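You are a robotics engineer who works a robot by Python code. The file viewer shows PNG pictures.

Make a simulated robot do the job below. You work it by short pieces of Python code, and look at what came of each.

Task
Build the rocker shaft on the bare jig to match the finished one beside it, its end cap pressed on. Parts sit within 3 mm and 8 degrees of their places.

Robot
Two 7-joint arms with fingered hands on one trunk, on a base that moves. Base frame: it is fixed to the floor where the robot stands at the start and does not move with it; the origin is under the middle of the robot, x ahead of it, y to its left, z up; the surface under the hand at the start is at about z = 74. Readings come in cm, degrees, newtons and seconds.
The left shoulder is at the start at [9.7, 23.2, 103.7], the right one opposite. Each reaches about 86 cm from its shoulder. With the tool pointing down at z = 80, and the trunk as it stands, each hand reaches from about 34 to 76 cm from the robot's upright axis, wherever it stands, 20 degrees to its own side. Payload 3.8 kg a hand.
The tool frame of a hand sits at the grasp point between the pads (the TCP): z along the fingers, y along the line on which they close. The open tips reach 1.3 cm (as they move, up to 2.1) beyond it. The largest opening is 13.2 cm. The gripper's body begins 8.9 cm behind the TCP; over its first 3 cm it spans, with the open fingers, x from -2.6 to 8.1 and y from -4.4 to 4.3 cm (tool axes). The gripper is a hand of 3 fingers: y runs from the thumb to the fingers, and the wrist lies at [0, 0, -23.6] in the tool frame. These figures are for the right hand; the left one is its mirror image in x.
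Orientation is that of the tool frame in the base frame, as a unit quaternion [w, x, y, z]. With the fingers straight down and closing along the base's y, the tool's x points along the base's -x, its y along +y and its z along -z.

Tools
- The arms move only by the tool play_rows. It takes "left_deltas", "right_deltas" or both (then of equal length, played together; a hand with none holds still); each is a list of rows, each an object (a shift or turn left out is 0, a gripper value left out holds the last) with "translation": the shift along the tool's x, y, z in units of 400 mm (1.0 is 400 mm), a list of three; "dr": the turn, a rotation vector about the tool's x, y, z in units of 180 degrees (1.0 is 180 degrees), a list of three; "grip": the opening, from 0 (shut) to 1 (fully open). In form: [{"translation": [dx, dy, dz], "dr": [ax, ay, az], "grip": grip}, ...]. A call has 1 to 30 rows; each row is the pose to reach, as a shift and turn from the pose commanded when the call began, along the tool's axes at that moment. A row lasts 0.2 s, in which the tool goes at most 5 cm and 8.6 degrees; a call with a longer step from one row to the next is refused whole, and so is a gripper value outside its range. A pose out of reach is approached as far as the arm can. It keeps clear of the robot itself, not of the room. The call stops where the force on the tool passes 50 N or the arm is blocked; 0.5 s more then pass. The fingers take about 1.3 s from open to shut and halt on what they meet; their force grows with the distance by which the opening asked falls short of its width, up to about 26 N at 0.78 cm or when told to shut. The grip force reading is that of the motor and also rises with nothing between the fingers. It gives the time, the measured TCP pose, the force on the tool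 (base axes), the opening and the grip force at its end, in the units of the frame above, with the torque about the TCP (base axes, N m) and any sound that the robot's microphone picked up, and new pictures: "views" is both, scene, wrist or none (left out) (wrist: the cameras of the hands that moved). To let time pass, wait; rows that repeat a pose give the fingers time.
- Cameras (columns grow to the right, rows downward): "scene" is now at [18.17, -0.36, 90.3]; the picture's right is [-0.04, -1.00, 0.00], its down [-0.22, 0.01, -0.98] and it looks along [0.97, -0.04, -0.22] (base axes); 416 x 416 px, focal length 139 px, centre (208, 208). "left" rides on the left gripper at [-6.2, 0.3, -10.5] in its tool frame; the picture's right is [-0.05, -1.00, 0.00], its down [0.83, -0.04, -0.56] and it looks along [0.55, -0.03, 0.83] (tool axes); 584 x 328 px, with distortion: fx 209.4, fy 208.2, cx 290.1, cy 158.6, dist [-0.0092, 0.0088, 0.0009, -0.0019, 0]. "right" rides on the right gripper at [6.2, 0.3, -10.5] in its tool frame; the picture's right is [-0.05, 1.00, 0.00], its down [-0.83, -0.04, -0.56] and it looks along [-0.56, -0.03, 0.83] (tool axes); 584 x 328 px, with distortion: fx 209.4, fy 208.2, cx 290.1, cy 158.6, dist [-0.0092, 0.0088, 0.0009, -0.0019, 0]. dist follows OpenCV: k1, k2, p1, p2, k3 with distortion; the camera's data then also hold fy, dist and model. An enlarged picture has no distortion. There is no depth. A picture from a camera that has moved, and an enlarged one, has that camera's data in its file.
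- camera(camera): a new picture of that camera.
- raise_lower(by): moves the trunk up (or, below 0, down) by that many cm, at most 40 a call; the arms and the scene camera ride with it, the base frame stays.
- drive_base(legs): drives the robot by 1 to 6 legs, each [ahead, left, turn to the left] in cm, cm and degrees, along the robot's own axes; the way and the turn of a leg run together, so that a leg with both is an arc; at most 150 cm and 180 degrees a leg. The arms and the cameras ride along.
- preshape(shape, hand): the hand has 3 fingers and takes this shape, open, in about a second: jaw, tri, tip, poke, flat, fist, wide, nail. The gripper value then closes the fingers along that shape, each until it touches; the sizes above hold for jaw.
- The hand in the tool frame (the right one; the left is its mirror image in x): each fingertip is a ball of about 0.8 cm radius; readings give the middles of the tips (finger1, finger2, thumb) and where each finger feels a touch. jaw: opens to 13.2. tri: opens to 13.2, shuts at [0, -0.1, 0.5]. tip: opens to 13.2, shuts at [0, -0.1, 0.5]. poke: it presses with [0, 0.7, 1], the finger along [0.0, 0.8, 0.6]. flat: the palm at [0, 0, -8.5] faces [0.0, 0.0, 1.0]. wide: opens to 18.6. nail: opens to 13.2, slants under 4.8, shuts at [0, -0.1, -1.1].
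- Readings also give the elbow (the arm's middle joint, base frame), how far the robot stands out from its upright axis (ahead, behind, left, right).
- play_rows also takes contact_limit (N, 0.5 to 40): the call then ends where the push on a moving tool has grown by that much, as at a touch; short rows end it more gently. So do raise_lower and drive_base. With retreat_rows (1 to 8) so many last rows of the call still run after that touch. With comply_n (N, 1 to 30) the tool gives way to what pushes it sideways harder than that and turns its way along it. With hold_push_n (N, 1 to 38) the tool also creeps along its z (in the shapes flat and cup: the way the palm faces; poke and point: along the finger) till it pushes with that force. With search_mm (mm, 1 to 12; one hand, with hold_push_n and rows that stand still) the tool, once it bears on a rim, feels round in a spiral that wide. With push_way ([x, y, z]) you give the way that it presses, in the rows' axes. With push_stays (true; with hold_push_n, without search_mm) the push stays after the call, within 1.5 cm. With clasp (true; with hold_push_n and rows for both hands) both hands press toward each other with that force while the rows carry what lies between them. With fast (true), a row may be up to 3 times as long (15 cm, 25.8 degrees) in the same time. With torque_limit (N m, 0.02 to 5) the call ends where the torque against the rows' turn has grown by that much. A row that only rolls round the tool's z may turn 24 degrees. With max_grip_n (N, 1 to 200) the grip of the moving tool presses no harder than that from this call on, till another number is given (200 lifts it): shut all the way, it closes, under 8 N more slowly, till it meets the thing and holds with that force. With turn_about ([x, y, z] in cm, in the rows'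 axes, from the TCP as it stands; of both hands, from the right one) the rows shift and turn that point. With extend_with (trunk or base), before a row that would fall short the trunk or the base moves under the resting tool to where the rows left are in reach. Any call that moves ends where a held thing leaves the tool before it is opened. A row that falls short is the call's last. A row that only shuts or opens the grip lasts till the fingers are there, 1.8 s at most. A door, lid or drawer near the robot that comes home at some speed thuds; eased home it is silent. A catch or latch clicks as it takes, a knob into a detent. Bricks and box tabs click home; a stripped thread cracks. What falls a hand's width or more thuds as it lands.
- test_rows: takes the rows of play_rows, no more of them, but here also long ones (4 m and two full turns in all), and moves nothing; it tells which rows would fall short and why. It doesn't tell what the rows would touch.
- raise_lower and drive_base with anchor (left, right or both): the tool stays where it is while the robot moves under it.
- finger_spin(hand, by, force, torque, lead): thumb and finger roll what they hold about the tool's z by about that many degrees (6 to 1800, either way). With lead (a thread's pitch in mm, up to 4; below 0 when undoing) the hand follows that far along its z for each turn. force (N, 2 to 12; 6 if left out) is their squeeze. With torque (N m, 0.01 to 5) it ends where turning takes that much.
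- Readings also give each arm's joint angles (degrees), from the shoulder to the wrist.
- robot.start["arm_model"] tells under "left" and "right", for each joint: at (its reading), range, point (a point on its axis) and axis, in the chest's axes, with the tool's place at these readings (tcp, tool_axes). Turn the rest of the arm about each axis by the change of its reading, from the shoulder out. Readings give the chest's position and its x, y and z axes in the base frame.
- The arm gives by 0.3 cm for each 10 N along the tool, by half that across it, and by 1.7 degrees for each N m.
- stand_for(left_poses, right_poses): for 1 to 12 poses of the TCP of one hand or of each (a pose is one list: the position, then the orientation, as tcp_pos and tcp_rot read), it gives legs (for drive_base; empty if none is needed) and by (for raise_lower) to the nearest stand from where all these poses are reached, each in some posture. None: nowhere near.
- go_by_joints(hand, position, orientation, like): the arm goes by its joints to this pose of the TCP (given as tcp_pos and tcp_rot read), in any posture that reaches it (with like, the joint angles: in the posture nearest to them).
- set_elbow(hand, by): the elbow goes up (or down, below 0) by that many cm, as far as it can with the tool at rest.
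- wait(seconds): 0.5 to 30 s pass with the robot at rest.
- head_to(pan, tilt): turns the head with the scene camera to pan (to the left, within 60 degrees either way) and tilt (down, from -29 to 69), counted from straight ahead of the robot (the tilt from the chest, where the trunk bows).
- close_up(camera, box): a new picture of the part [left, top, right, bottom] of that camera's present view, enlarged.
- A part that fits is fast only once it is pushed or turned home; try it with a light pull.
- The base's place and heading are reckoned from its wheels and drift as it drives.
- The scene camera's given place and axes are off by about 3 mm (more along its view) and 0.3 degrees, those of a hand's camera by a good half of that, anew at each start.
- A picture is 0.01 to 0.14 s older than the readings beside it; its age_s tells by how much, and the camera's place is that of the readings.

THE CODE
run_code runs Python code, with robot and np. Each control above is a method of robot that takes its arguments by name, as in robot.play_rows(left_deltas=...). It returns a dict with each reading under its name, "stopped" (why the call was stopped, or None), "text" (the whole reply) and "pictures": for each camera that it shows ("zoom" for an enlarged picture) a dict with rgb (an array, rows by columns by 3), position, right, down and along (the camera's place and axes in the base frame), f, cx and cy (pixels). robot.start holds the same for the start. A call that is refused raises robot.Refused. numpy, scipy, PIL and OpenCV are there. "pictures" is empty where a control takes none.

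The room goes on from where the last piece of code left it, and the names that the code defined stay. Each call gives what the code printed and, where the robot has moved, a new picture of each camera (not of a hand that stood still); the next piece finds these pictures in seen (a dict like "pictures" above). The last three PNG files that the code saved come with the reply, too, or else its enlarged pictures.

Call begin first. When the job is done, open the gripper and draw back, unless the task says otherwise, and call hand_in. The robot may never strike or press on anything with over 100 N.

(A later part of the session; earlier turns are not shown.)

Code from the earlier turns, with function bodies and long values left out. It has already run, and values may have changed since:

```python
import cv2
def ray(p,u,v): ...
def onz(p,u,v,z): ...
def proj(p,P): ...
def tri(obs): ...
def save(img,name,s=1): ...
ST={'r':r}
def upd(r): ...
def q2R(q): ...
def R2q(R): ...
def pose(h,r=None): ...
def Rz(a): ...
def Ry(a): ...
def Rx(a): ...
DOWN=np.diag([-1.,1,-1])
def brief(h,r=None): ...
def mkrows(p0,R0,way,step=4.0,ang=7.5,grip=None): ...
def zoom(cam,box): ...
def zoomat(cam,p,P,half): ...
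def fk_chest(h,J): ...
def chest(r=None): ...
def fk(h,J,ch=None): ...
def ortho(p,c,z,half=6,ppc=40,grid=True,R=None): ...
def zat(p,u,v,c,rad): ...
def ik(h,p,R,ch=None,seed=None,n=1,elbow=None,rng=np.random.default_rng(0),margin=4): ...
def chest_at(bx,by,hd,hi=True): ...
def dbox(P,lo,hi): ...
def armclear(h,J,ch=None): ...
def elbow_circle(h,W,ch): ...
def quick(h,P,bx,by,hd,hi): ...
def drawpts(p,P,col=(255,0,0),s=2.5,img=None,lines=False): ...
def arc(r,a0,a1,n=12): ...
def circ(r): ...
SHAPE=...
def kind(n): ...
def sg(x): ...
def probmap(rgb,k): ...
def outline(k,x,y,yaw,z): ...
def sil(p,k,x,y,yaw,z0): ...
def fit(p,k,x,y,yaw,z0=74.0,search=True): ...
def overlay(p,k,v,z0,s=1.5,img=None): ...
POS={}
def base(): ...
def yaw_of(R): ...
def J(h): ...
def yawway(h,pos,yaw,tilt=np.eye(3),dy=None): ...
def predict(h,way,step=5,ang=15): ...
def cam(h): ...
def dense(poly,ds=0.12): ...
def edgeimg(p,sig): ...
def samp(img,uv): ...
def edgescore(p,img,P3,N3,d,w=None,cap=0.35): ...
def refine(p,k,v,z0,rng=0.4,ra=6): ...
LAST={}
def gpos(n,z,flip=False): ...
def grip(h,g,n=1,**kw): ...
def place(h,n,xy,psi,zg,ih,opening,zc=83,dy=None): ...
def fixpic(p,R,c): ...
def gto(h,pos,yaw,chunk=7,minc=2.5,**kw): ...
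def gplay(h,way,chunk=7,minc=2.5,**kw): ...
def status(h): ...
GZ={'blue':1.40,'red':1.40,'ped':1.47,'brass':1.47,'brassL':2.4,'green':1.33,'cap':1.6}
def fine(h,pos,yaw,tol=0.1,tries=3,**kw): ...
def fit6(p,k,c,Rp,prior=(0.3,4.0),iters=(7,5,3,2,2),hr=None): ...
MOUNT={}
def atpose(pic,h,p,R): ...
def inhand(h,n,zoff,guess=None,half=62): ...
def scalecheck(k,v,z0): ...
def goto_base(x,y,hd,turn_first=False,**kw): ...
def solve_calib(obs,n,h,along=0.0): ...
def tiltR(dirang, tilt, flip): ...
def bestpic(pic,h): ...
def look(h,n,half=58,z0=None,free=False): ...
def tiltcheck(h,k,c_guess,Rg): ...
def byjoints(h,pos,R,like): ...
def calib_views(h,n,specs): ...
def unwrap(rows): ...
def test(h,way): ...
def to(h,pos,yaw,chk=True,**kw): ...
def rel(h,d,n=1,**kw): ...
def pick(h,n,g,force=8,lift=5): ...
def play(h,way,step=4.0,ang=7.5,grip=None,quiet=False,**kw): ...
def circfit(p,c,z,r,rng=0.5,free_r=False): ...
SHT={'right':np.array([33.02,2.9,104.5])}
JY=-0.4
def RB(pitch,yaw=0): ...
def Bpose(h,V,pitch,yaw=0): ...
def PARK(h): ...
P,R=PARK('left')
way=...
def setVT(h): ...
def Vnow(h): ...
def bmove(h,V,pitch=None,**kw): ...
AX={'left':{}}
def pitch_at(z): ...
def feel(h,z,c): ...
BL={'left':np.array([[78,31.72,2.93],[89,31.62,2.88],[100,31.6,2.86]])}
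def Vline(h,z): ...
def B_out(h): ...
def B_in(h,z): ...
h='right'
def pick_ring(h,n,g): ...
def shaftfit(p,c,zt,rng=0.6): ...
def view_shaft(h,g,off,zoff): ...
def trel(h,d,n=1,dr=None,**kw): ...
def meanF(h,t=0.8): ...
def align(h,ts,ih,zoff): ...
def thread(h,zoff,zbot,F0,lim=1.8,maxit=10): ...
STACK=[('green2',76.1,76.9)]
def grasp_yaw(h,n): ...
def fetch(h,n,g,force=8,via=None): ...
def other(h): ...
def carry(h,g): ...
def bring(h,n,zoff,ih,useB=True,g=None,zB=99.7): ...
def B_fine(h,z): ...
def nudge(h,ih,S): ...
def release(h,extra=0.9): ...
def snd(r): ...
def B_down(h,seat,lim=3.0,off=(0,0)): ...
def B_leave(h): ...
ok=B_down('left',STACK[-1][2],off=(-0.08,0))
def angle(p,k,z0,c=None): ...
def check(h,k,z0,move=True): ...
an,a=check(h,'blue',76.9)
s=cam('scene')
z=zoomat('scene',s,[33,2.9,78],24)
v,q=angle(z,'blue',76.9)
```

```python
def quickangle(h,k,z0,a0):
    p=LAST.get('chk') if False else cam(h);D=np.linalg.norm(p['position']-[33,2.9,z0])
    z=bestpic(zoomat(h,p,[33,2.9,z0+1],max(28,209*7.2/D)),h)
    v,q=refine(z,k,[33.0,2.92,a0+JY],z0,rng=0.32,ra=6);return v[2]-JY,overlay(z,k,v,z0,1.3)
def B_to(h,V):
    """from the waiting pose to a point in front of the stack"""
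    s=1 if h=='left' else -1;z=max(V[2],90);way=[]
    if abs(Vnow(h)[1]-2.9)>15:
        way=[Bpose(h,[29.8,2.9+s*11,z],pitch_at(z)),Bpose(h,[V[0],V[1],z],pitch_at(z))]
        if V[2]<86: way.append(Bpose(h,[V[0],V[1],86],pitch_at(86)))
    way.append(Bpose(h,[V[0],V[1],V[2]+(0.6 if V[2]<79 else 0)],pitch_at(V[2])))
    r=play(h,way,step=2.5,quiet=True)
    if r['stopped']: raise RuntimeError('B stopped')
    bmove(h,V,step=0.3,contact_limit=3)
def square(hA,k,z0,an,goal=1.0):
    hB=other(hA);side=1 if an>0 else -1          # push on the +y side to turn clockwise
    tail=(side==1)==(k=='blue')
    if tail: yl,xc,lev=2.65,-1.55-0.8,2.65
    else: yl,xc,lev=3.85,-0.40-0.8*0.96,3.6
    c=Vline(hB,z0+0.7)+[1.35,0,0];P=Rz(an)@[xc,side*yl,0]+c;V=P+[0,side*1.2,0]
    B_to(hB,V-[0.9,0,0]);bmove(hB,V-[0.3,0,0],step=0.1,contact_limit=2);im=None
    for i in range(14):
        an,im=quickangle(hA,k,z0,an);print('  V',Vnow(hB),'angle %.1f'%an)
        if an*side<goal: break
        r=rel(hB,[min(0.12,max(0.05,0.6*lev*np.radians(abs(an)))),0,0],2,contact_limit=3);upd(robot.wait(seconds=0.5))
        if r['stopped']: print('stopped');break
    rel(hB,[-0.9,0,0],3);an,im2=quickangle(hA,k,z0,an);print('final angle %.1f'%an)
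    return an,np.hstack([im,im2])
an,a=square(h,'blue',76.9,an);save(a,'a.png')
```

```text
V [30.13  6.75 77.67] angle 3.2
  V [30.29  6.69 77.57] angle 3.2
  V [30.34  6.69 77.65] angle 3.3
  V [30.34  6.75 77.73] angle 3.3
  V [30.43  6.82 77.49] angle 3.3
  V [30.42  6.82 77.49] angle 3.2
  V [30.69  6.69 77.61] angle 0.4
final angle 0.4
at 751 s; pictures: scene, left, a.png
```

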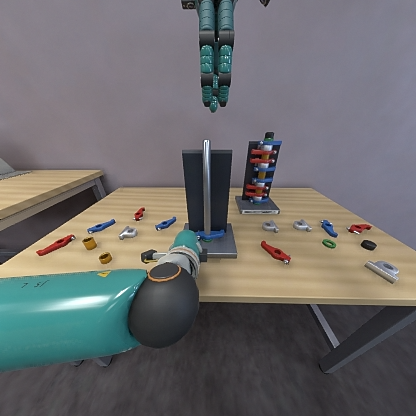

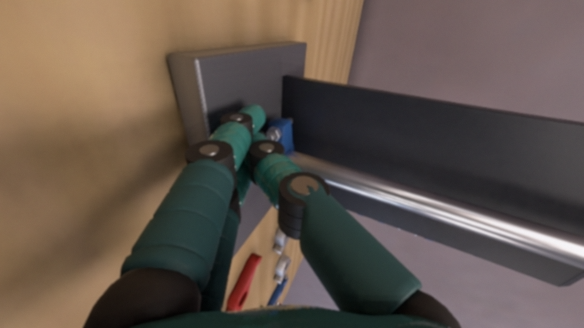

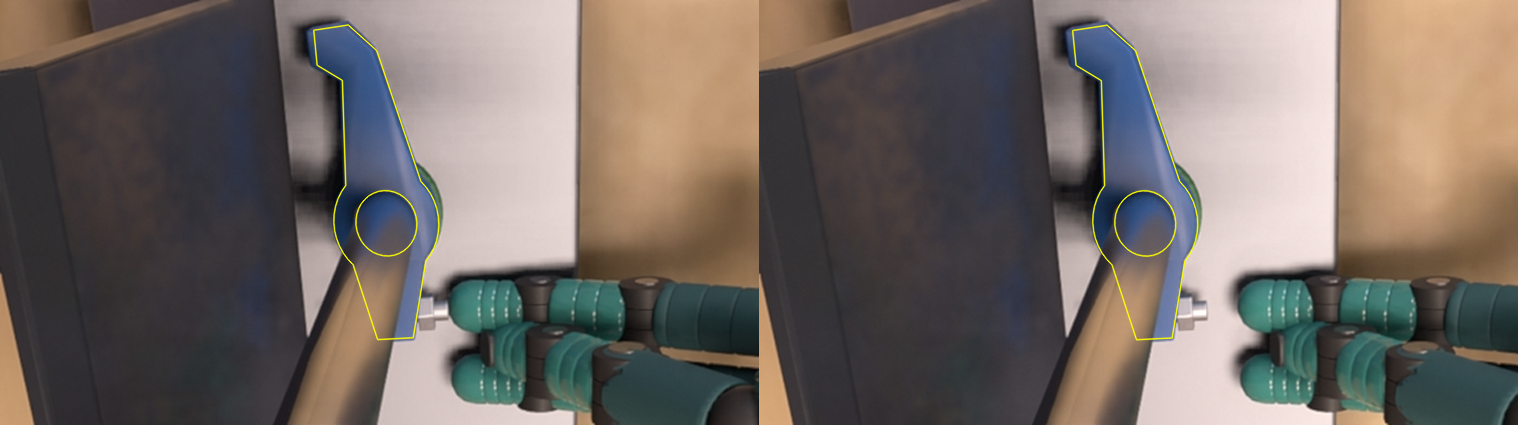

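```python
STACK.append(('blue1',76.9,78.3))
B_out('left')
def leave_top(h,g=None):
    s=-1 if h=='right' else 1
    gto(h,[30,2.9+s*16,109],yaw_of(pose(h)[1]) if g is None else g,chunk=15)
leave_top(h)
n='ped1';print(POS[n]);POS[n][2]=106
zoff,ih,a=fetch(h,n,POS[n][2]-90,via=[[25,-32,96]]);save(a,'a.png')
ts,ih,b=bring(h,n,zoff,ih);save(b,'b.png')
```

```text
[ 23.83 -43.03 108.88]
right [ 24.02 -43.12  80.69] yaw 16.0 F [-0.4, -0.2, -0.2] w 6.16 gf 0.0 J [68, 80, -86, 88, -86, 60, 96] E [-1.0, -50.0, 119.0] clear [35.3, 29.7, 13.3, 53.1]
ped1 [ 23.45 -42.99 110.51] q 0.90 -> [ 23.43 -43.02 110.55] e 0.78
table touch at 75.48
gripped at [ 23.   -42.59  75.6 ] F [0.3, -0.1, -0.4] w 4.29 tips [[1.22, 2.91, 0.47], [-1.24, 2.95, 0.58], [-0.07, -2.99, 0.35]] touch [[1.03, 2.31, 0.52], [-1.18, 2.32, 0.46], [-0.16, -2.29, 0.44]]
lifted w 4.19 gf 8.0
in hand ped1 [-0.31 -0.55 90.78] e 0.59
B in [31.43  2.79 99.69] want [31.6   2.86 99.7 ] None
in hand ped1 [-0.35 -0.6  91.11] e 0.70
shaft in tool [ 4.71 -1.54  3.66] expected [ 4.74 -1.58  3.66] world [ 33.07   2.87 104.5 ] e 0.70 tilt [-0.08 -0.24]
right [ 34.5   -1.86 108.18] yaw -91.3 F [-0.3, 0.5, -0.4] w 4.21 gf 7.6 J [104, 30, -67, 60, -85, 101, -126] E [14.0, -23.0, 126.0] clear [10.0, 21.9, 40.6, 42.5]
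at 789 s; pictures: scene, right, left, a.png, b.png
```

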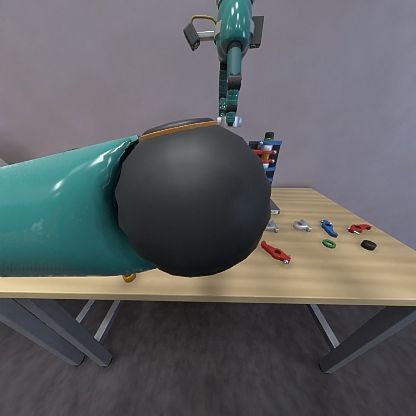

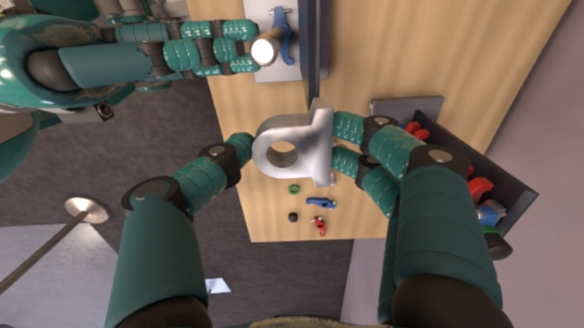

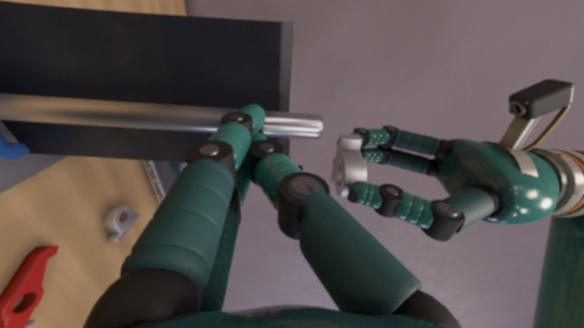

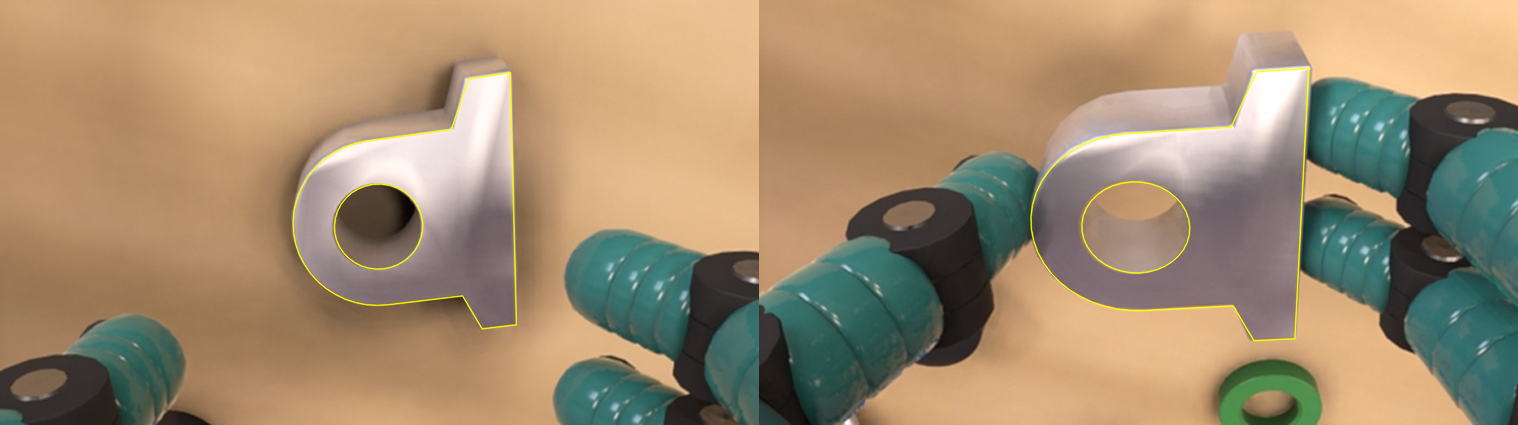

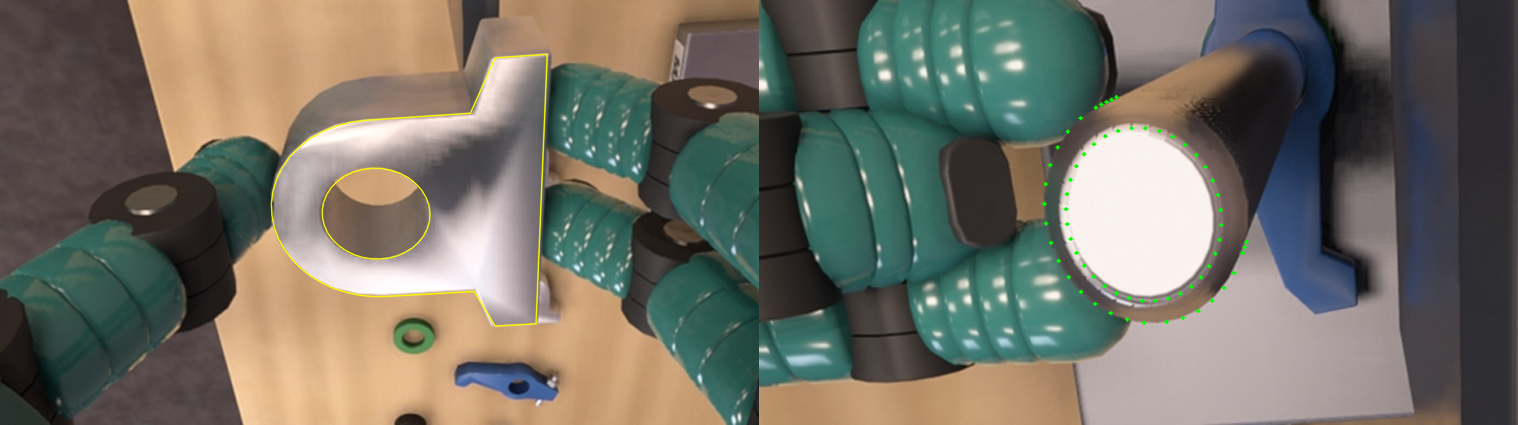

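```python
def put_on(h,n,zoff,ih,ts,zbot=101.9,useB=True,boff=(-0.08,0)):
    k=kind(n);hB=other(h);seat=STACK[-1][2]
    p,R=pose(h);Sw=(0.5*(p+R@ts)+0.5*SHT[h])[:2]
    if useB: B_fine(hB,zbot-1.7)
    F0=align(h,ts,ih,zoff);nudge(h,ih,Sw)
    if not thread(h,zoff,zbot,F0): raise RuntimeError('not threaded')
    if ST['r'][h+'_grip_width']<1.3: print('PART LEFT THE GRIP')
    a=zoom(h,[190,70,400,188])['rgb']
    release(h);ims=[a]
    if useB:
        ims.append(zoom(hB,[190,40,390,152])['rgb'])
        ok=B_down(hB,seat,off=boff);ims.append(zoom(hB,[190,40,390,152])['rgb'])
        save(np.hstack(ims),'c.png',0.85)
        if not ok: raise RuntimeError('support not down')
        B_leave(hB)
    STACK.append((n,seat,seat+SHAPE[k][1]))
    return ims
ims=put_on(h,n,zoff,ih,ts)
an,a=check(h,'ped',STACK[-1][1])
save(np.hstack([a,cv2.resize(zoom('left',[190,40,390,152])['rgb'],(759,425))]),'a.png')
```

```text
B at [31.53  2.85 99.57] want [ 31.6    2.86 100.2 ]
aligned at [ 33.41   3.27 106.58] F0 [ 0.13  0.05 -0.72]
rest error [ 0.24 -0.05]
  bottom 104.88 xy [33.64  3.33] dF [-0.01 -0.17 -0.21] w 4.21
  bottom 102.22 xy [33.75  3.05] dF [-0.32  0.17  0.08] w 4.2
  bottom 102.02 xy [33.77  2.99] dF [-0.41  0.45  0.06] w 4.2
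  bottom 101.87 xy [33.83  3.22] dF [ 0.03 -0.16  0.29] w 4.2
B down at [31.59  3.18 79.24] [-0.2, 0.2, 0.1] off [-0.08  0.    0.  ]
ped at z0 78.3 pose [33.14  2.78  1.55] angle to jig 2.0 e 0.75
at 827 s; pictures: scene, right, left, c.png, a.png
```

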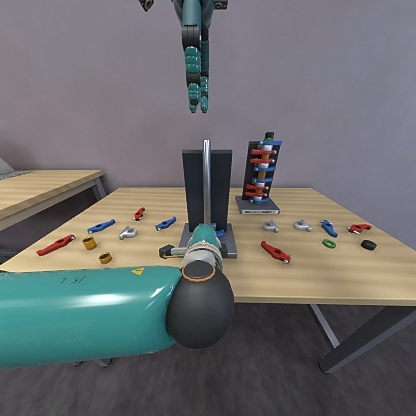

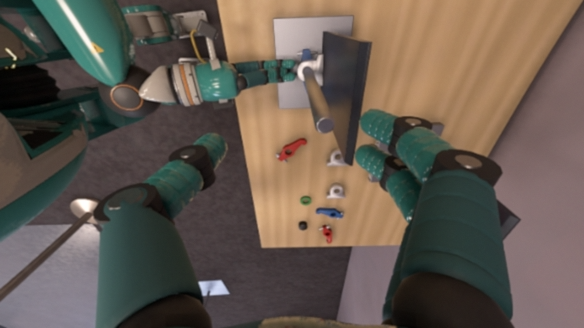

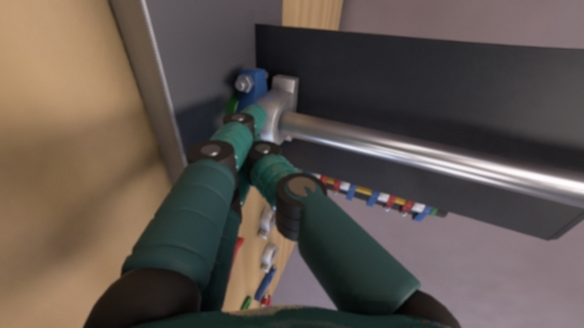

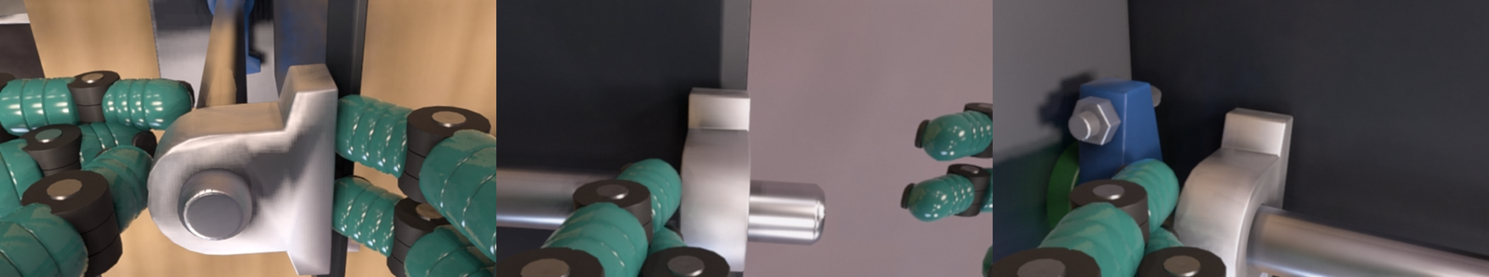

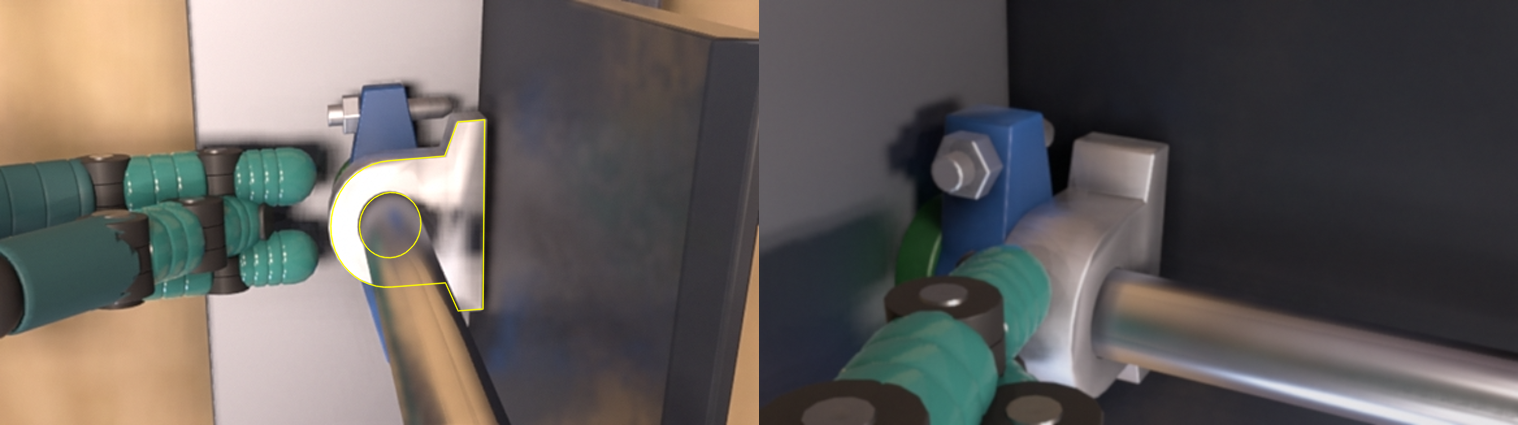

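```python
def B_fine(h,z):
    V=Vline(h,z)
    for i in range(3):
        upd(robot.wait(seconds=0.5));e=V-Vnow(h)
        if np.linalg.norm(e[:2])<0.1 and abs(e[2])<0.2: break
        r=rel(h,0.8*e,4,contact_limit=1.5)
        if r['stopped']: print('B touched');break
    print('B at',Vnow(h),'want',V)
B_out('left');leave_top('right',180)
gto('right',[28,-22,108],180)
byjoints('left',[27,27,106],DOWN,[105,65,-72,95,-70,98,-35])
upd(robot.preshape(shape='jaw',hand='left'));grip('left',5/13.2)
upd(robot.preshape(shape='jaw',hand='right'));upd(robot.preshape(shape='flat',hand='right'));upd(robot.wait(seconds=1));print(ST['r']['right_fingertips']);setVT('right')
P,R=Bpose('right',[33,2.9-24,101],2)
byjoints('right',P,R,[48,68,-62,132,-25,-72,-82])
print(ST['r']['right_fingertips']);print(setVT('right'))
way=[Bpose('right',[30.2,-8,100],2),Bpose('right',[30.2,2.9,100],2),Bpose('right',[31.6,2.9,100],2),Bpose('right',[31.6,2.9,81],18),Bpose('right',[29.6,2.9,81],18)]
print(test('right',way))
```

```text
to [ 98.  70. -75.  97. -76.  93. -41.] clear {'jig': 6.4, 'sample': 36.4, 'table': 24.7, 'wall': 50.0} tcp clear 3.7
Traceback (most recent call last):
  File "code84", line 12, in <module>
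    byjoints('left',[27,27,106],DOWN,[105,65,-72,95,-70,98,-35])
    ~~~~~~~~^^^^^^^^^^^^^^^^^^^^^^^^^^^^^^^^^^^^^^^^^^^^^^^^^^^^
  File "code46", line 11, in byjoints
    if min(w.values())<5 or tips<9: raise RuntimeError('too close')
                                    ^^^^^^^^^^^^^^^^^^^^^^^^^^^^^^^
RuntimeError: too close
at 836 s; pictures: scene, right, left
```

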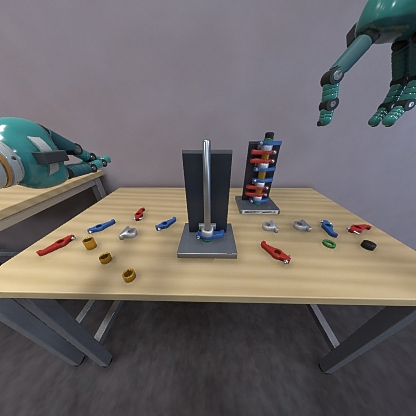

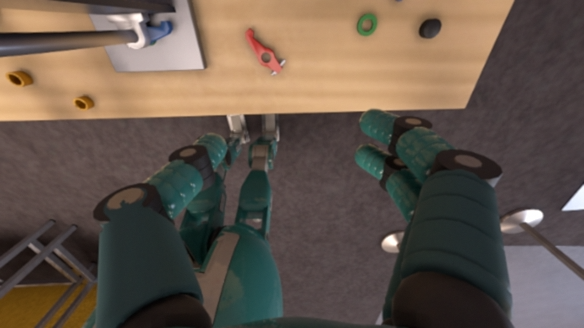

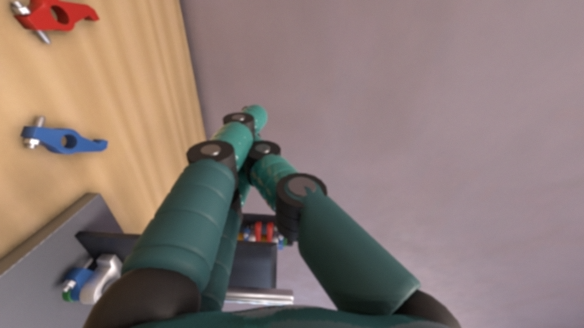

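```python
def to_A(h):
    s=1 if h=='left' else -1
    play(h,[Bpose(h,[35,2.9+s*42,108],2)],step=3,quiet=True)
    g=0 if h=='left' else 180
    byjoints(h,[28,2.9+s*44,110],Rz(g)@DOWN,[100,90,-72,95,-66,95,-60])
    upd(robot.preshape(shape='jaw',hand=h));grip(h,5/13.2)
def to_B(h):
    s=1 if h=='left' else -1;g=0 if h=='left' else 180
    gto(h,[28,2.9+s*44,110],g,chunk=12)
    upd(robot.preshape(shape='jaw',hand=h));upd(robot.preshape(shape='flat',hand=h));upd(robot.wait(seconds=1));setVT(h)
    P,R=Bpose(h,[35,2.9+s*42,108],2)
    byjoints(h,P,R,[45,95,-55,128,-25,-50,-80])
    play(h,[Bpose(h,[33,2.9+s*24,101],2)],step=3,quiet=True);print(ST['r'][h+'_fingertips']);setVT(h);status(h)
to_A('left');to_B('right')
way=[Bpose('right',[30.2,-8,100],2),Bpose('right',[30.2,2.9,100],2),Bpose('right',[31.6,2.9,100],2),Bpose('right',[31.6,2.9,81],18),Bpose('right',[29.6,2.9,81],18)]
print(test('right',way))
```

```text
to [ 97.  84. -77.  78. -76.  98. -74.] clear {'jig': 28.2, 'sample': 54.8, 'table': 32.2, 'wall': 47.9} tcp clear 26.2
left [ 27.88  46.99 109.93] yaw 0.0 F [0.0, -0.3, 0.3] w 0.0 gf 0.1 J [94, 84, -72, 78, -77, 100, -74] E [-1.0, 52.0, 128.0] clear [36.6, 61.9, 42.4, 49.0]
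to [ 40. 103. -54. 126. -28. -45. -54.] clear {'jig': 27.2, 'sample': 23.3, 'table': 32.4, 'wall': 48.0} tcp clear 18.5
right [ 33.37 -39.12 110.49] yaw 98.9 F [0.2, -0.3, -0.4] w 0.01 gf 0.0 J [42, 104, -57, 126, -29, -45, -53] E [-13.0, -53.0, 125.0] clear [33.0, 30.6, 32.4, 55.2]
[[1.19, 2.51, 1.65], [-1.21, 2.49, 1.52], [-0.06, 2.1, 0.19]]
right [ 31.61 -21.03 103.75] yaw 81.6 F [-0.3, 0.4, 0.0] w 0.01 gf 0.0 J [44, 68, -60, 135, -27, -75, -85] E [-2.0, -48.0, 109.0] clear [16.3, 29.4, 25.6, 56.9]
every row is in reach
right fingertips at the last pose, as now bent (base frame): [[29.6, 1.8, 81.0], [29.5, 4.2, 81.1], [28.3, 3.0, 81.8]]
at 856 s; pictures: scene, right, left
```

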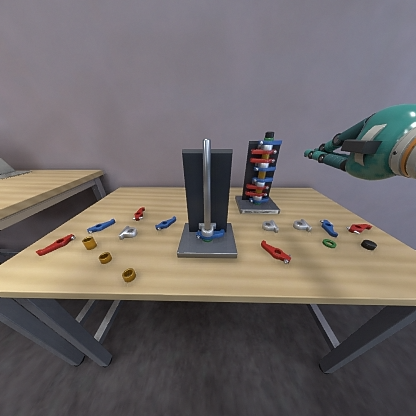

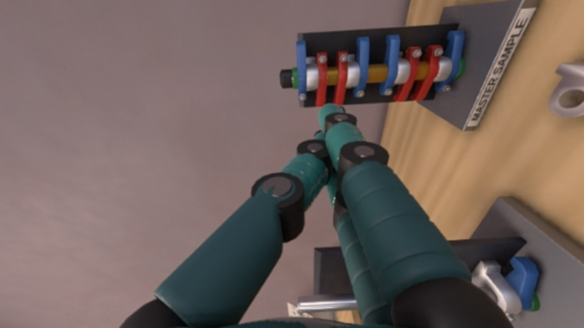

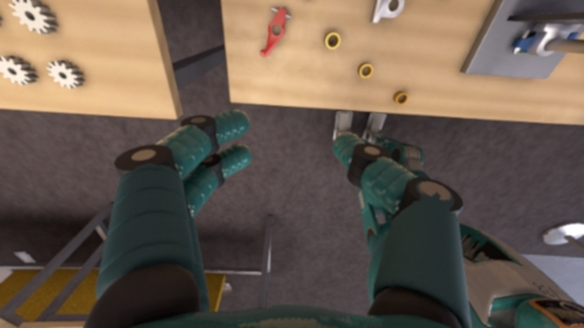

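```python
z=zoom('right',[275,15,485,133]);save(np.rot90(z['rgb'],-1),'a.png',1.8)
h='right'
play(h,[Bpose(h,[30.2,-8,100],2),Bpose(h,[30.3,2.9,100],2)],step=2.5,quiet=True);status(h)
AX[h]={}
AX[h][100]=feel(h,100,SHT['right'])
bmove(h,[30.5,2.9,91],step=2);AX[h][91]=feel(h,91,SHT['right'])
bmove(h,[30.5,2.9,86],step=2);bmove(h,[30.5,2.9,82.3],step=2);AX[h][82]=feel(h,82.3,SHT['right'])
B_out(h)
```

```text
right [ 28.98   2.88 102.45] yaw 81.6 F [0.6, 0.0, 0.2] w 0.01 gf 0.1 J [57, 21, -71, 118, -36, -100, -102] E [8.0, -26.0, 99.0] clear [9.5, 35.0, 20.6, 59.5]
  touch [31.44  3.43 99.9 ] F [-0.5, -1.1, -0.7] True
  touch [ 31.54   2.58 100.06] F [-0.9, 0.4, 1.0] True
100 axis [32.98  2.91]
  touch [31.54  3.33 90.99] F [0.2, -0.4, 0.1] True
  touch [31.45  2.36 90.97] F [-0.3, 0.1, -0.2] True
91 axis [33.01  2.94]
  touch [31.41  3.4  82.3 ] F [-0.4, 0.6, 0.1] True
  touch [31.56  2.42 82.35] F [-0.7, 0.3, 0.5] True
82.3 axis [33.    2.75]
at 898 s; pictures: scene, right, a.png
```

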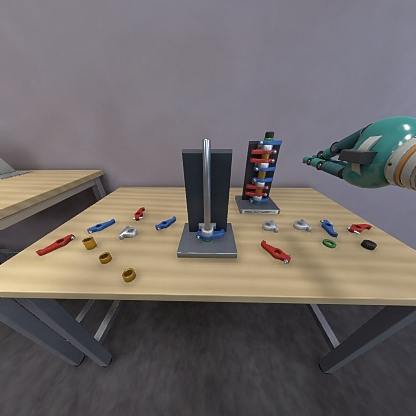

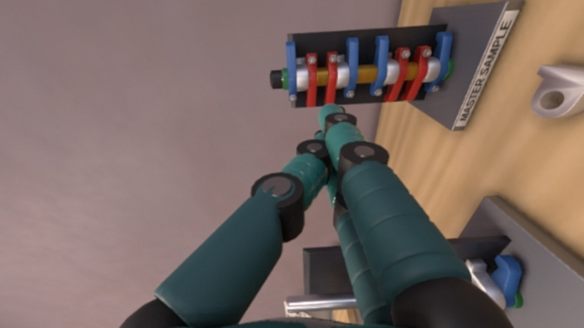

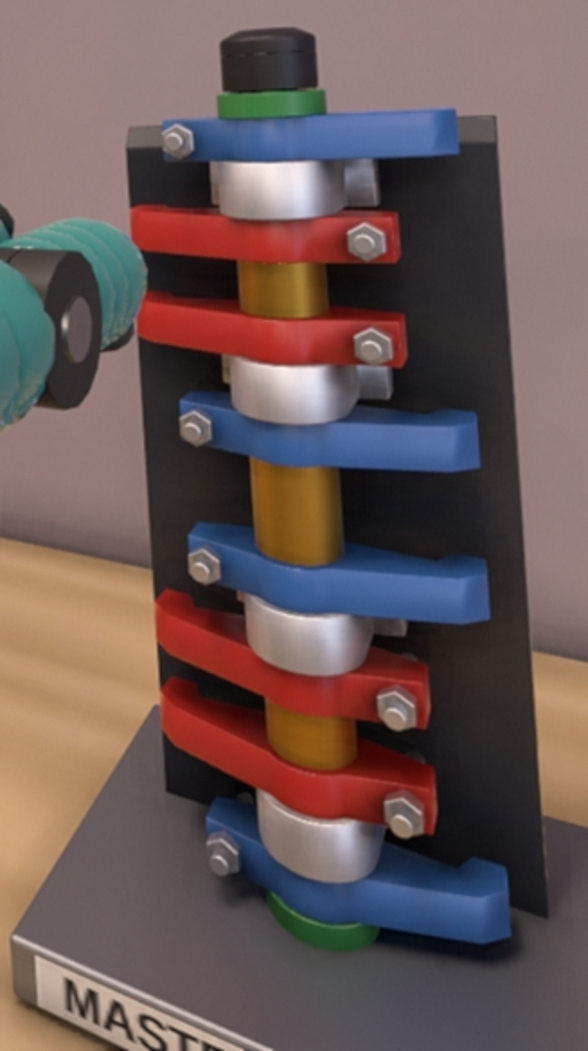

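```python
BL['right']=np.array([[82,31.63,2.82],[91,31.64,2.89],[100,31.62,2.9]])
SHT['left']=np.array([33.0,2.88,104.42])
h='left'
gto(h,[36,40,100],0,chunk=12);p=bestpic(cam(h),h)
for n in ('red3','blue4','ped4','blue3','red4','brassL'): POS[n]=POS[n]+[0,-1.5,0]
for n in ('brass1','brass2'): POS[n]=POS[n]+[0.2,-1.0,0]
n='red3'
zoff,ih,a=fetch(h,n,POS[n][2]-90,via=[[31,48,90]]);save(a,'a.png')
ts,ih,b=bring(h,n,zoff,ih);save(b,'b.png')
```

```text
left [31.87 49.28 80.32] yaw -18.6 F [0.4, -0.4, -0.3] w 4.99 gf 0.1 J [68, 66, -78, 60, -84, 68, -101] E [4.0, 50.0, 115.0] clear [35.1, 60.5, 12.9, 45.2]
red3 [32.82 49.7  70.81] q 0.88 -> [32.78 49.7  70.7 ] e 0.78
table touch at 75.54
gripped at [32.67 49.76 75.56] F [0.3, -0.2, 0.9] w 2.44 tips [[-1.11, 1.97, 0.49], [1.24, 2.14, 0.53], [0.05, -2.14, 0.41]] touch [[-0.69, 1.56, 0.46], [0.91, 1.56, 0.51], [-0.03, -1.38, 0.42]]
lifted w 2.44 gf 7.8
in hand red3 [-0.02  0.18 91.61] e 0.70
B in [31.52  2.99 99.66] want [31.62  2.9  99.7 ] None
in hand red3 [-0.04  0.16 92.58] e 0.70
shaft in tool [-4.68 -2.3   3.32] expected [-4.6  -2.46  3.32] world [ 33.16   2.8  104.42] e 0.67 tilt [-0.24  0.25]
left [ 35.64   7.37 107.75] yaw -92.1 F [1.1, 0.1, -0.3] w 2.5 gf 8.0 J [106, 31, -72, 57, -82, 99, -133] E [14.0, 28.0, 127.0] clear [9.6, 25.7, 40.2, 41.3]
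at 924 s; pictures: scene, right, left, a.png, b.png
```

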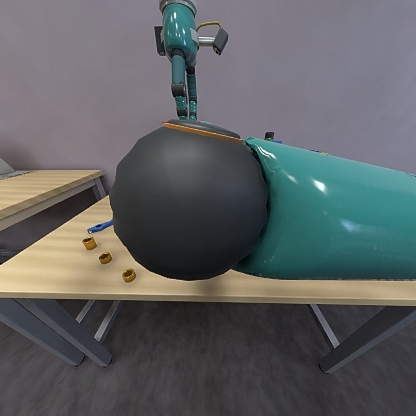

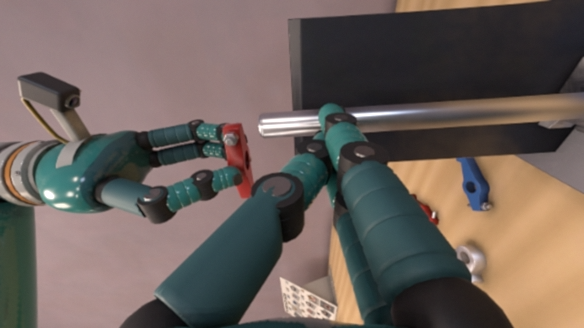

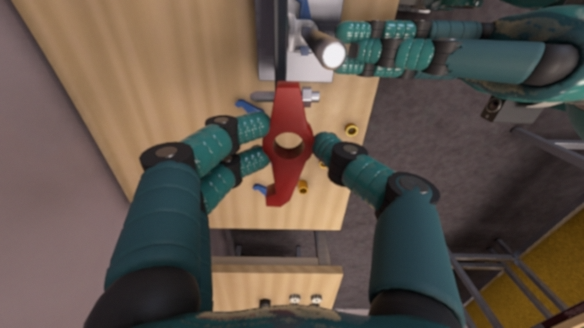

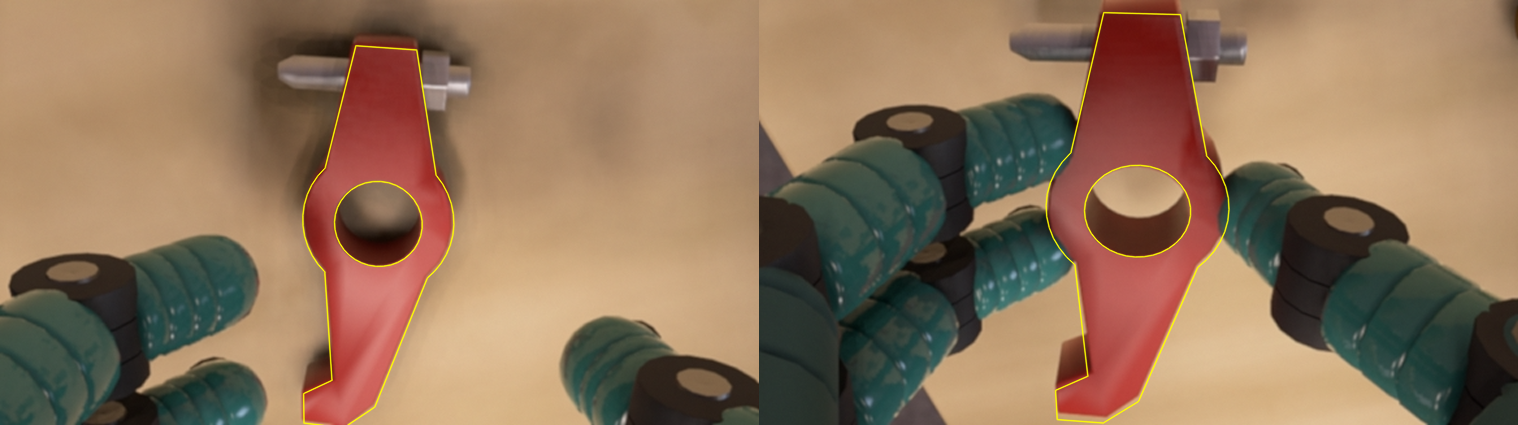

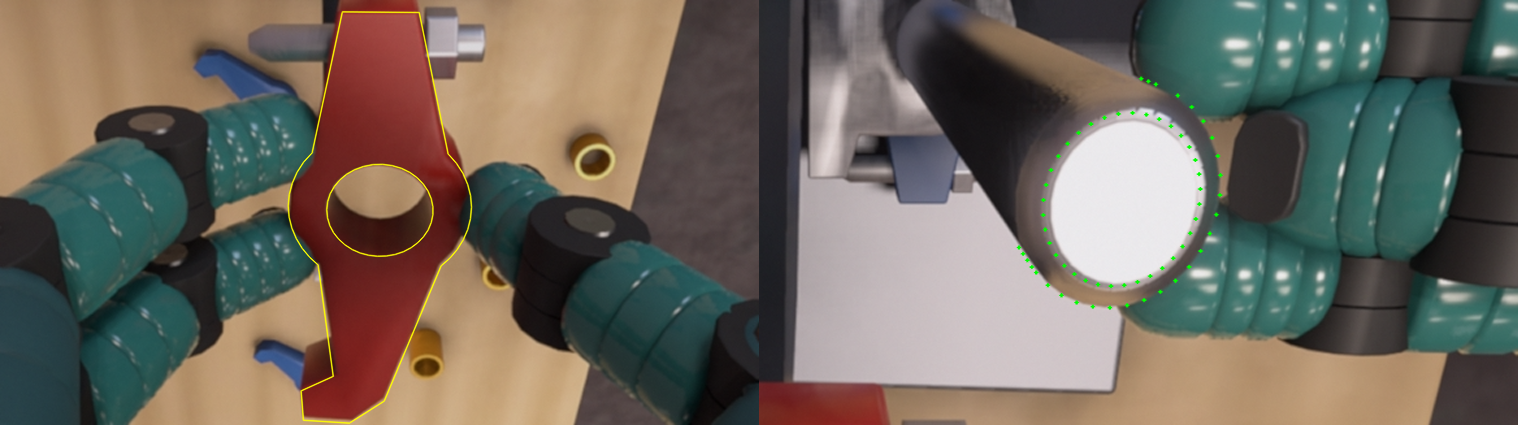

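```python
ims=put_on(h,n,zoff,ih,ts)
an,a=check(h,'red',STACK[-1][1])
save(np.hstack([a,cv2.resize(zoom('right',[194,40,394,152])['rgb'],(759,425))]),'a.png')
```

```text
B at [ 31.65   2.81 100.09] want [ 31.62   2.9  100.2 ]
aligned at [ 33.27   2.92 106.37] F0 [-0.08 -0.17 -0.74]
rest error [-0.35 -0.03]
  bottom 104.94 xy [32.94  2.98] dF [-0.02 -0.03  0.09] w 2.36
  bottom 102.33 xy [32.88  2.73] dF [-0.17  1.81  0.61] w 2.35
  bottom 101.91 xy [32.94  2.75] dF [ 0.75 -0.15  0.45] w 2.35
B down at [31.63  2.91 81.16] [-0.2, 0.1, -0.1] off [-0.08  0.    0.  ]
red at z0 80.1 pose [33.15  2.72  2.62] angle to jig 3.0 e 0.65
at 964 s; pictures: scene, right, left, c.png, a.png
```

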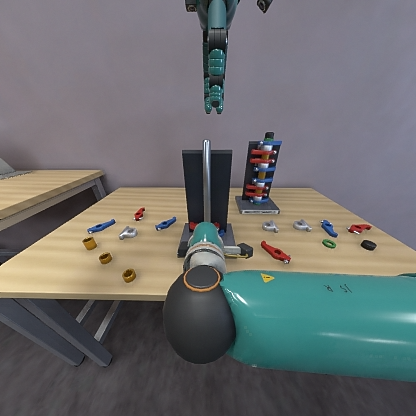

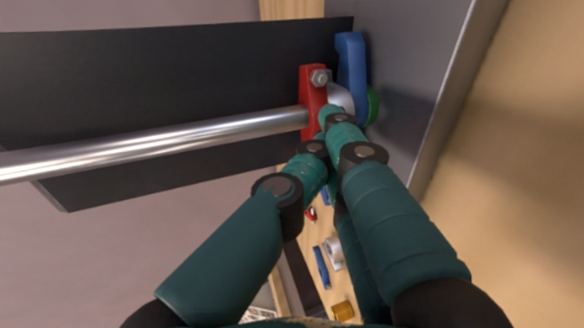

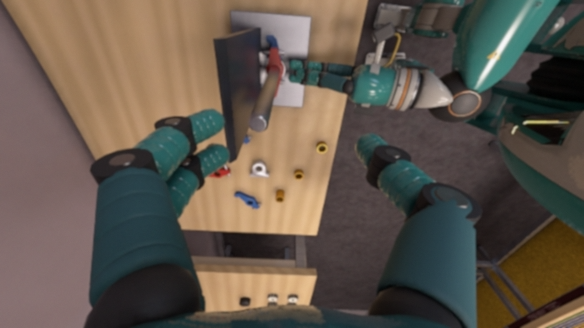

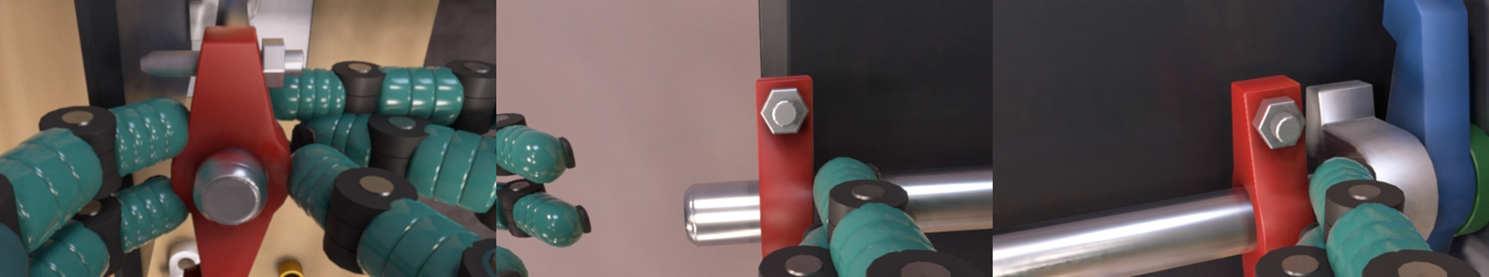

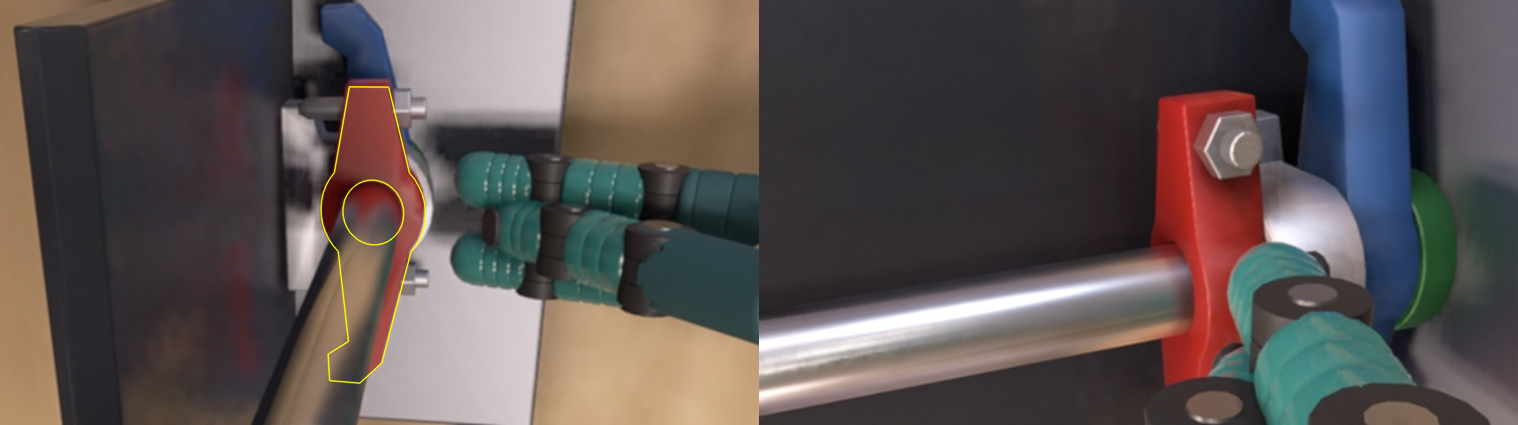

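```python
an,a=square(h,'red',STACK[-1][1],an);save(a,'c.png')
B_out('right');leave_top(h)
n='brass1';print(POS[n])
SHAPE['brass']=(circ(1.32),1.8,0.95);SHAPE['brassL']=(circ(1.32),3.2,0.95);GZ['brass']=1.42
zoff,ih,a=fetch(h,n,-80,via=[[22,22,96]]);save(a,'a.png')
ts,ih,b=bring(h,n,zoff,ih);save(b,'b.png')
```

```text
V [31.19  7.76 80.78] angle 3.1
  V [31.41  7.69 80.85] angle 3.2
  V [31.4   7.65 80.86] angle 3.3
  V [31.55  7.67 80.87] angle 3.3
  V [31.73  7.66 80.96] angle 3.3
  V [31.73  7.67 80.9 ] angle 3.1
  V [31.99  7.6  80.87] angle 1.3
  V [31.94  7.73 80.81] angle -0.6
final angle -0.5
[21.22 21.62  0.  ]
left [21.2  21.95 80.29] yaw -80.5 F [-0.5, 0.0, -0.1] w 4.49 gf 0.0 J [71, 58, -81, 106, -104, 72, -105] E [7.0, 46.0, 114.0] clear [11.7, 42.6, 12.7, 55.8]
brass1 [21.42 22.15  0.  ] q 0.92 -> [21.41 22.11  0.  ] e 0.80
table touch at 75.42
gripped at [21.59 22.   75.53] F [0.3, 0.0, 0.4] w 1.77 tips [[-1.16, 1.76, 0.52], [1.27, 1.77, 0.47], [0.05, -1.77, 0.38]] touch [[-0.77, 1.32, 0.51], [0.84, 1.34, 0.47], [0.09, -1.09, 0.41]]
lifted w 1.72 gf 8.1
in hand brass1 [0.06 0.28 0.  ] e 0.69
B in [31.6   2.96 99.42] want [31.62  2.9  99.7 ] None
in hand brass1 [0.02 0.18 0.  ] e 0.75
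shaft in tool [-4.53  0.12  3.52] expected [-4.49  0.05  3.52] world [ 33.07   2.84 104.42] e 0.68 tilt [-0.24 -0.08]
left [ 32.96   7.37 107.93] yaw -90.0 F [-0.7, 0.1, -1.0] w 1.85 gf 8.3 J [104, 35, -70, 67, -82, 99, -124] E [14.0, 30.0, 126.0] clear [9.7, 27.4, 40.3, 43.9]
at 1007 s; pictures: scene, right, left, c.png, a.png, b.png
```

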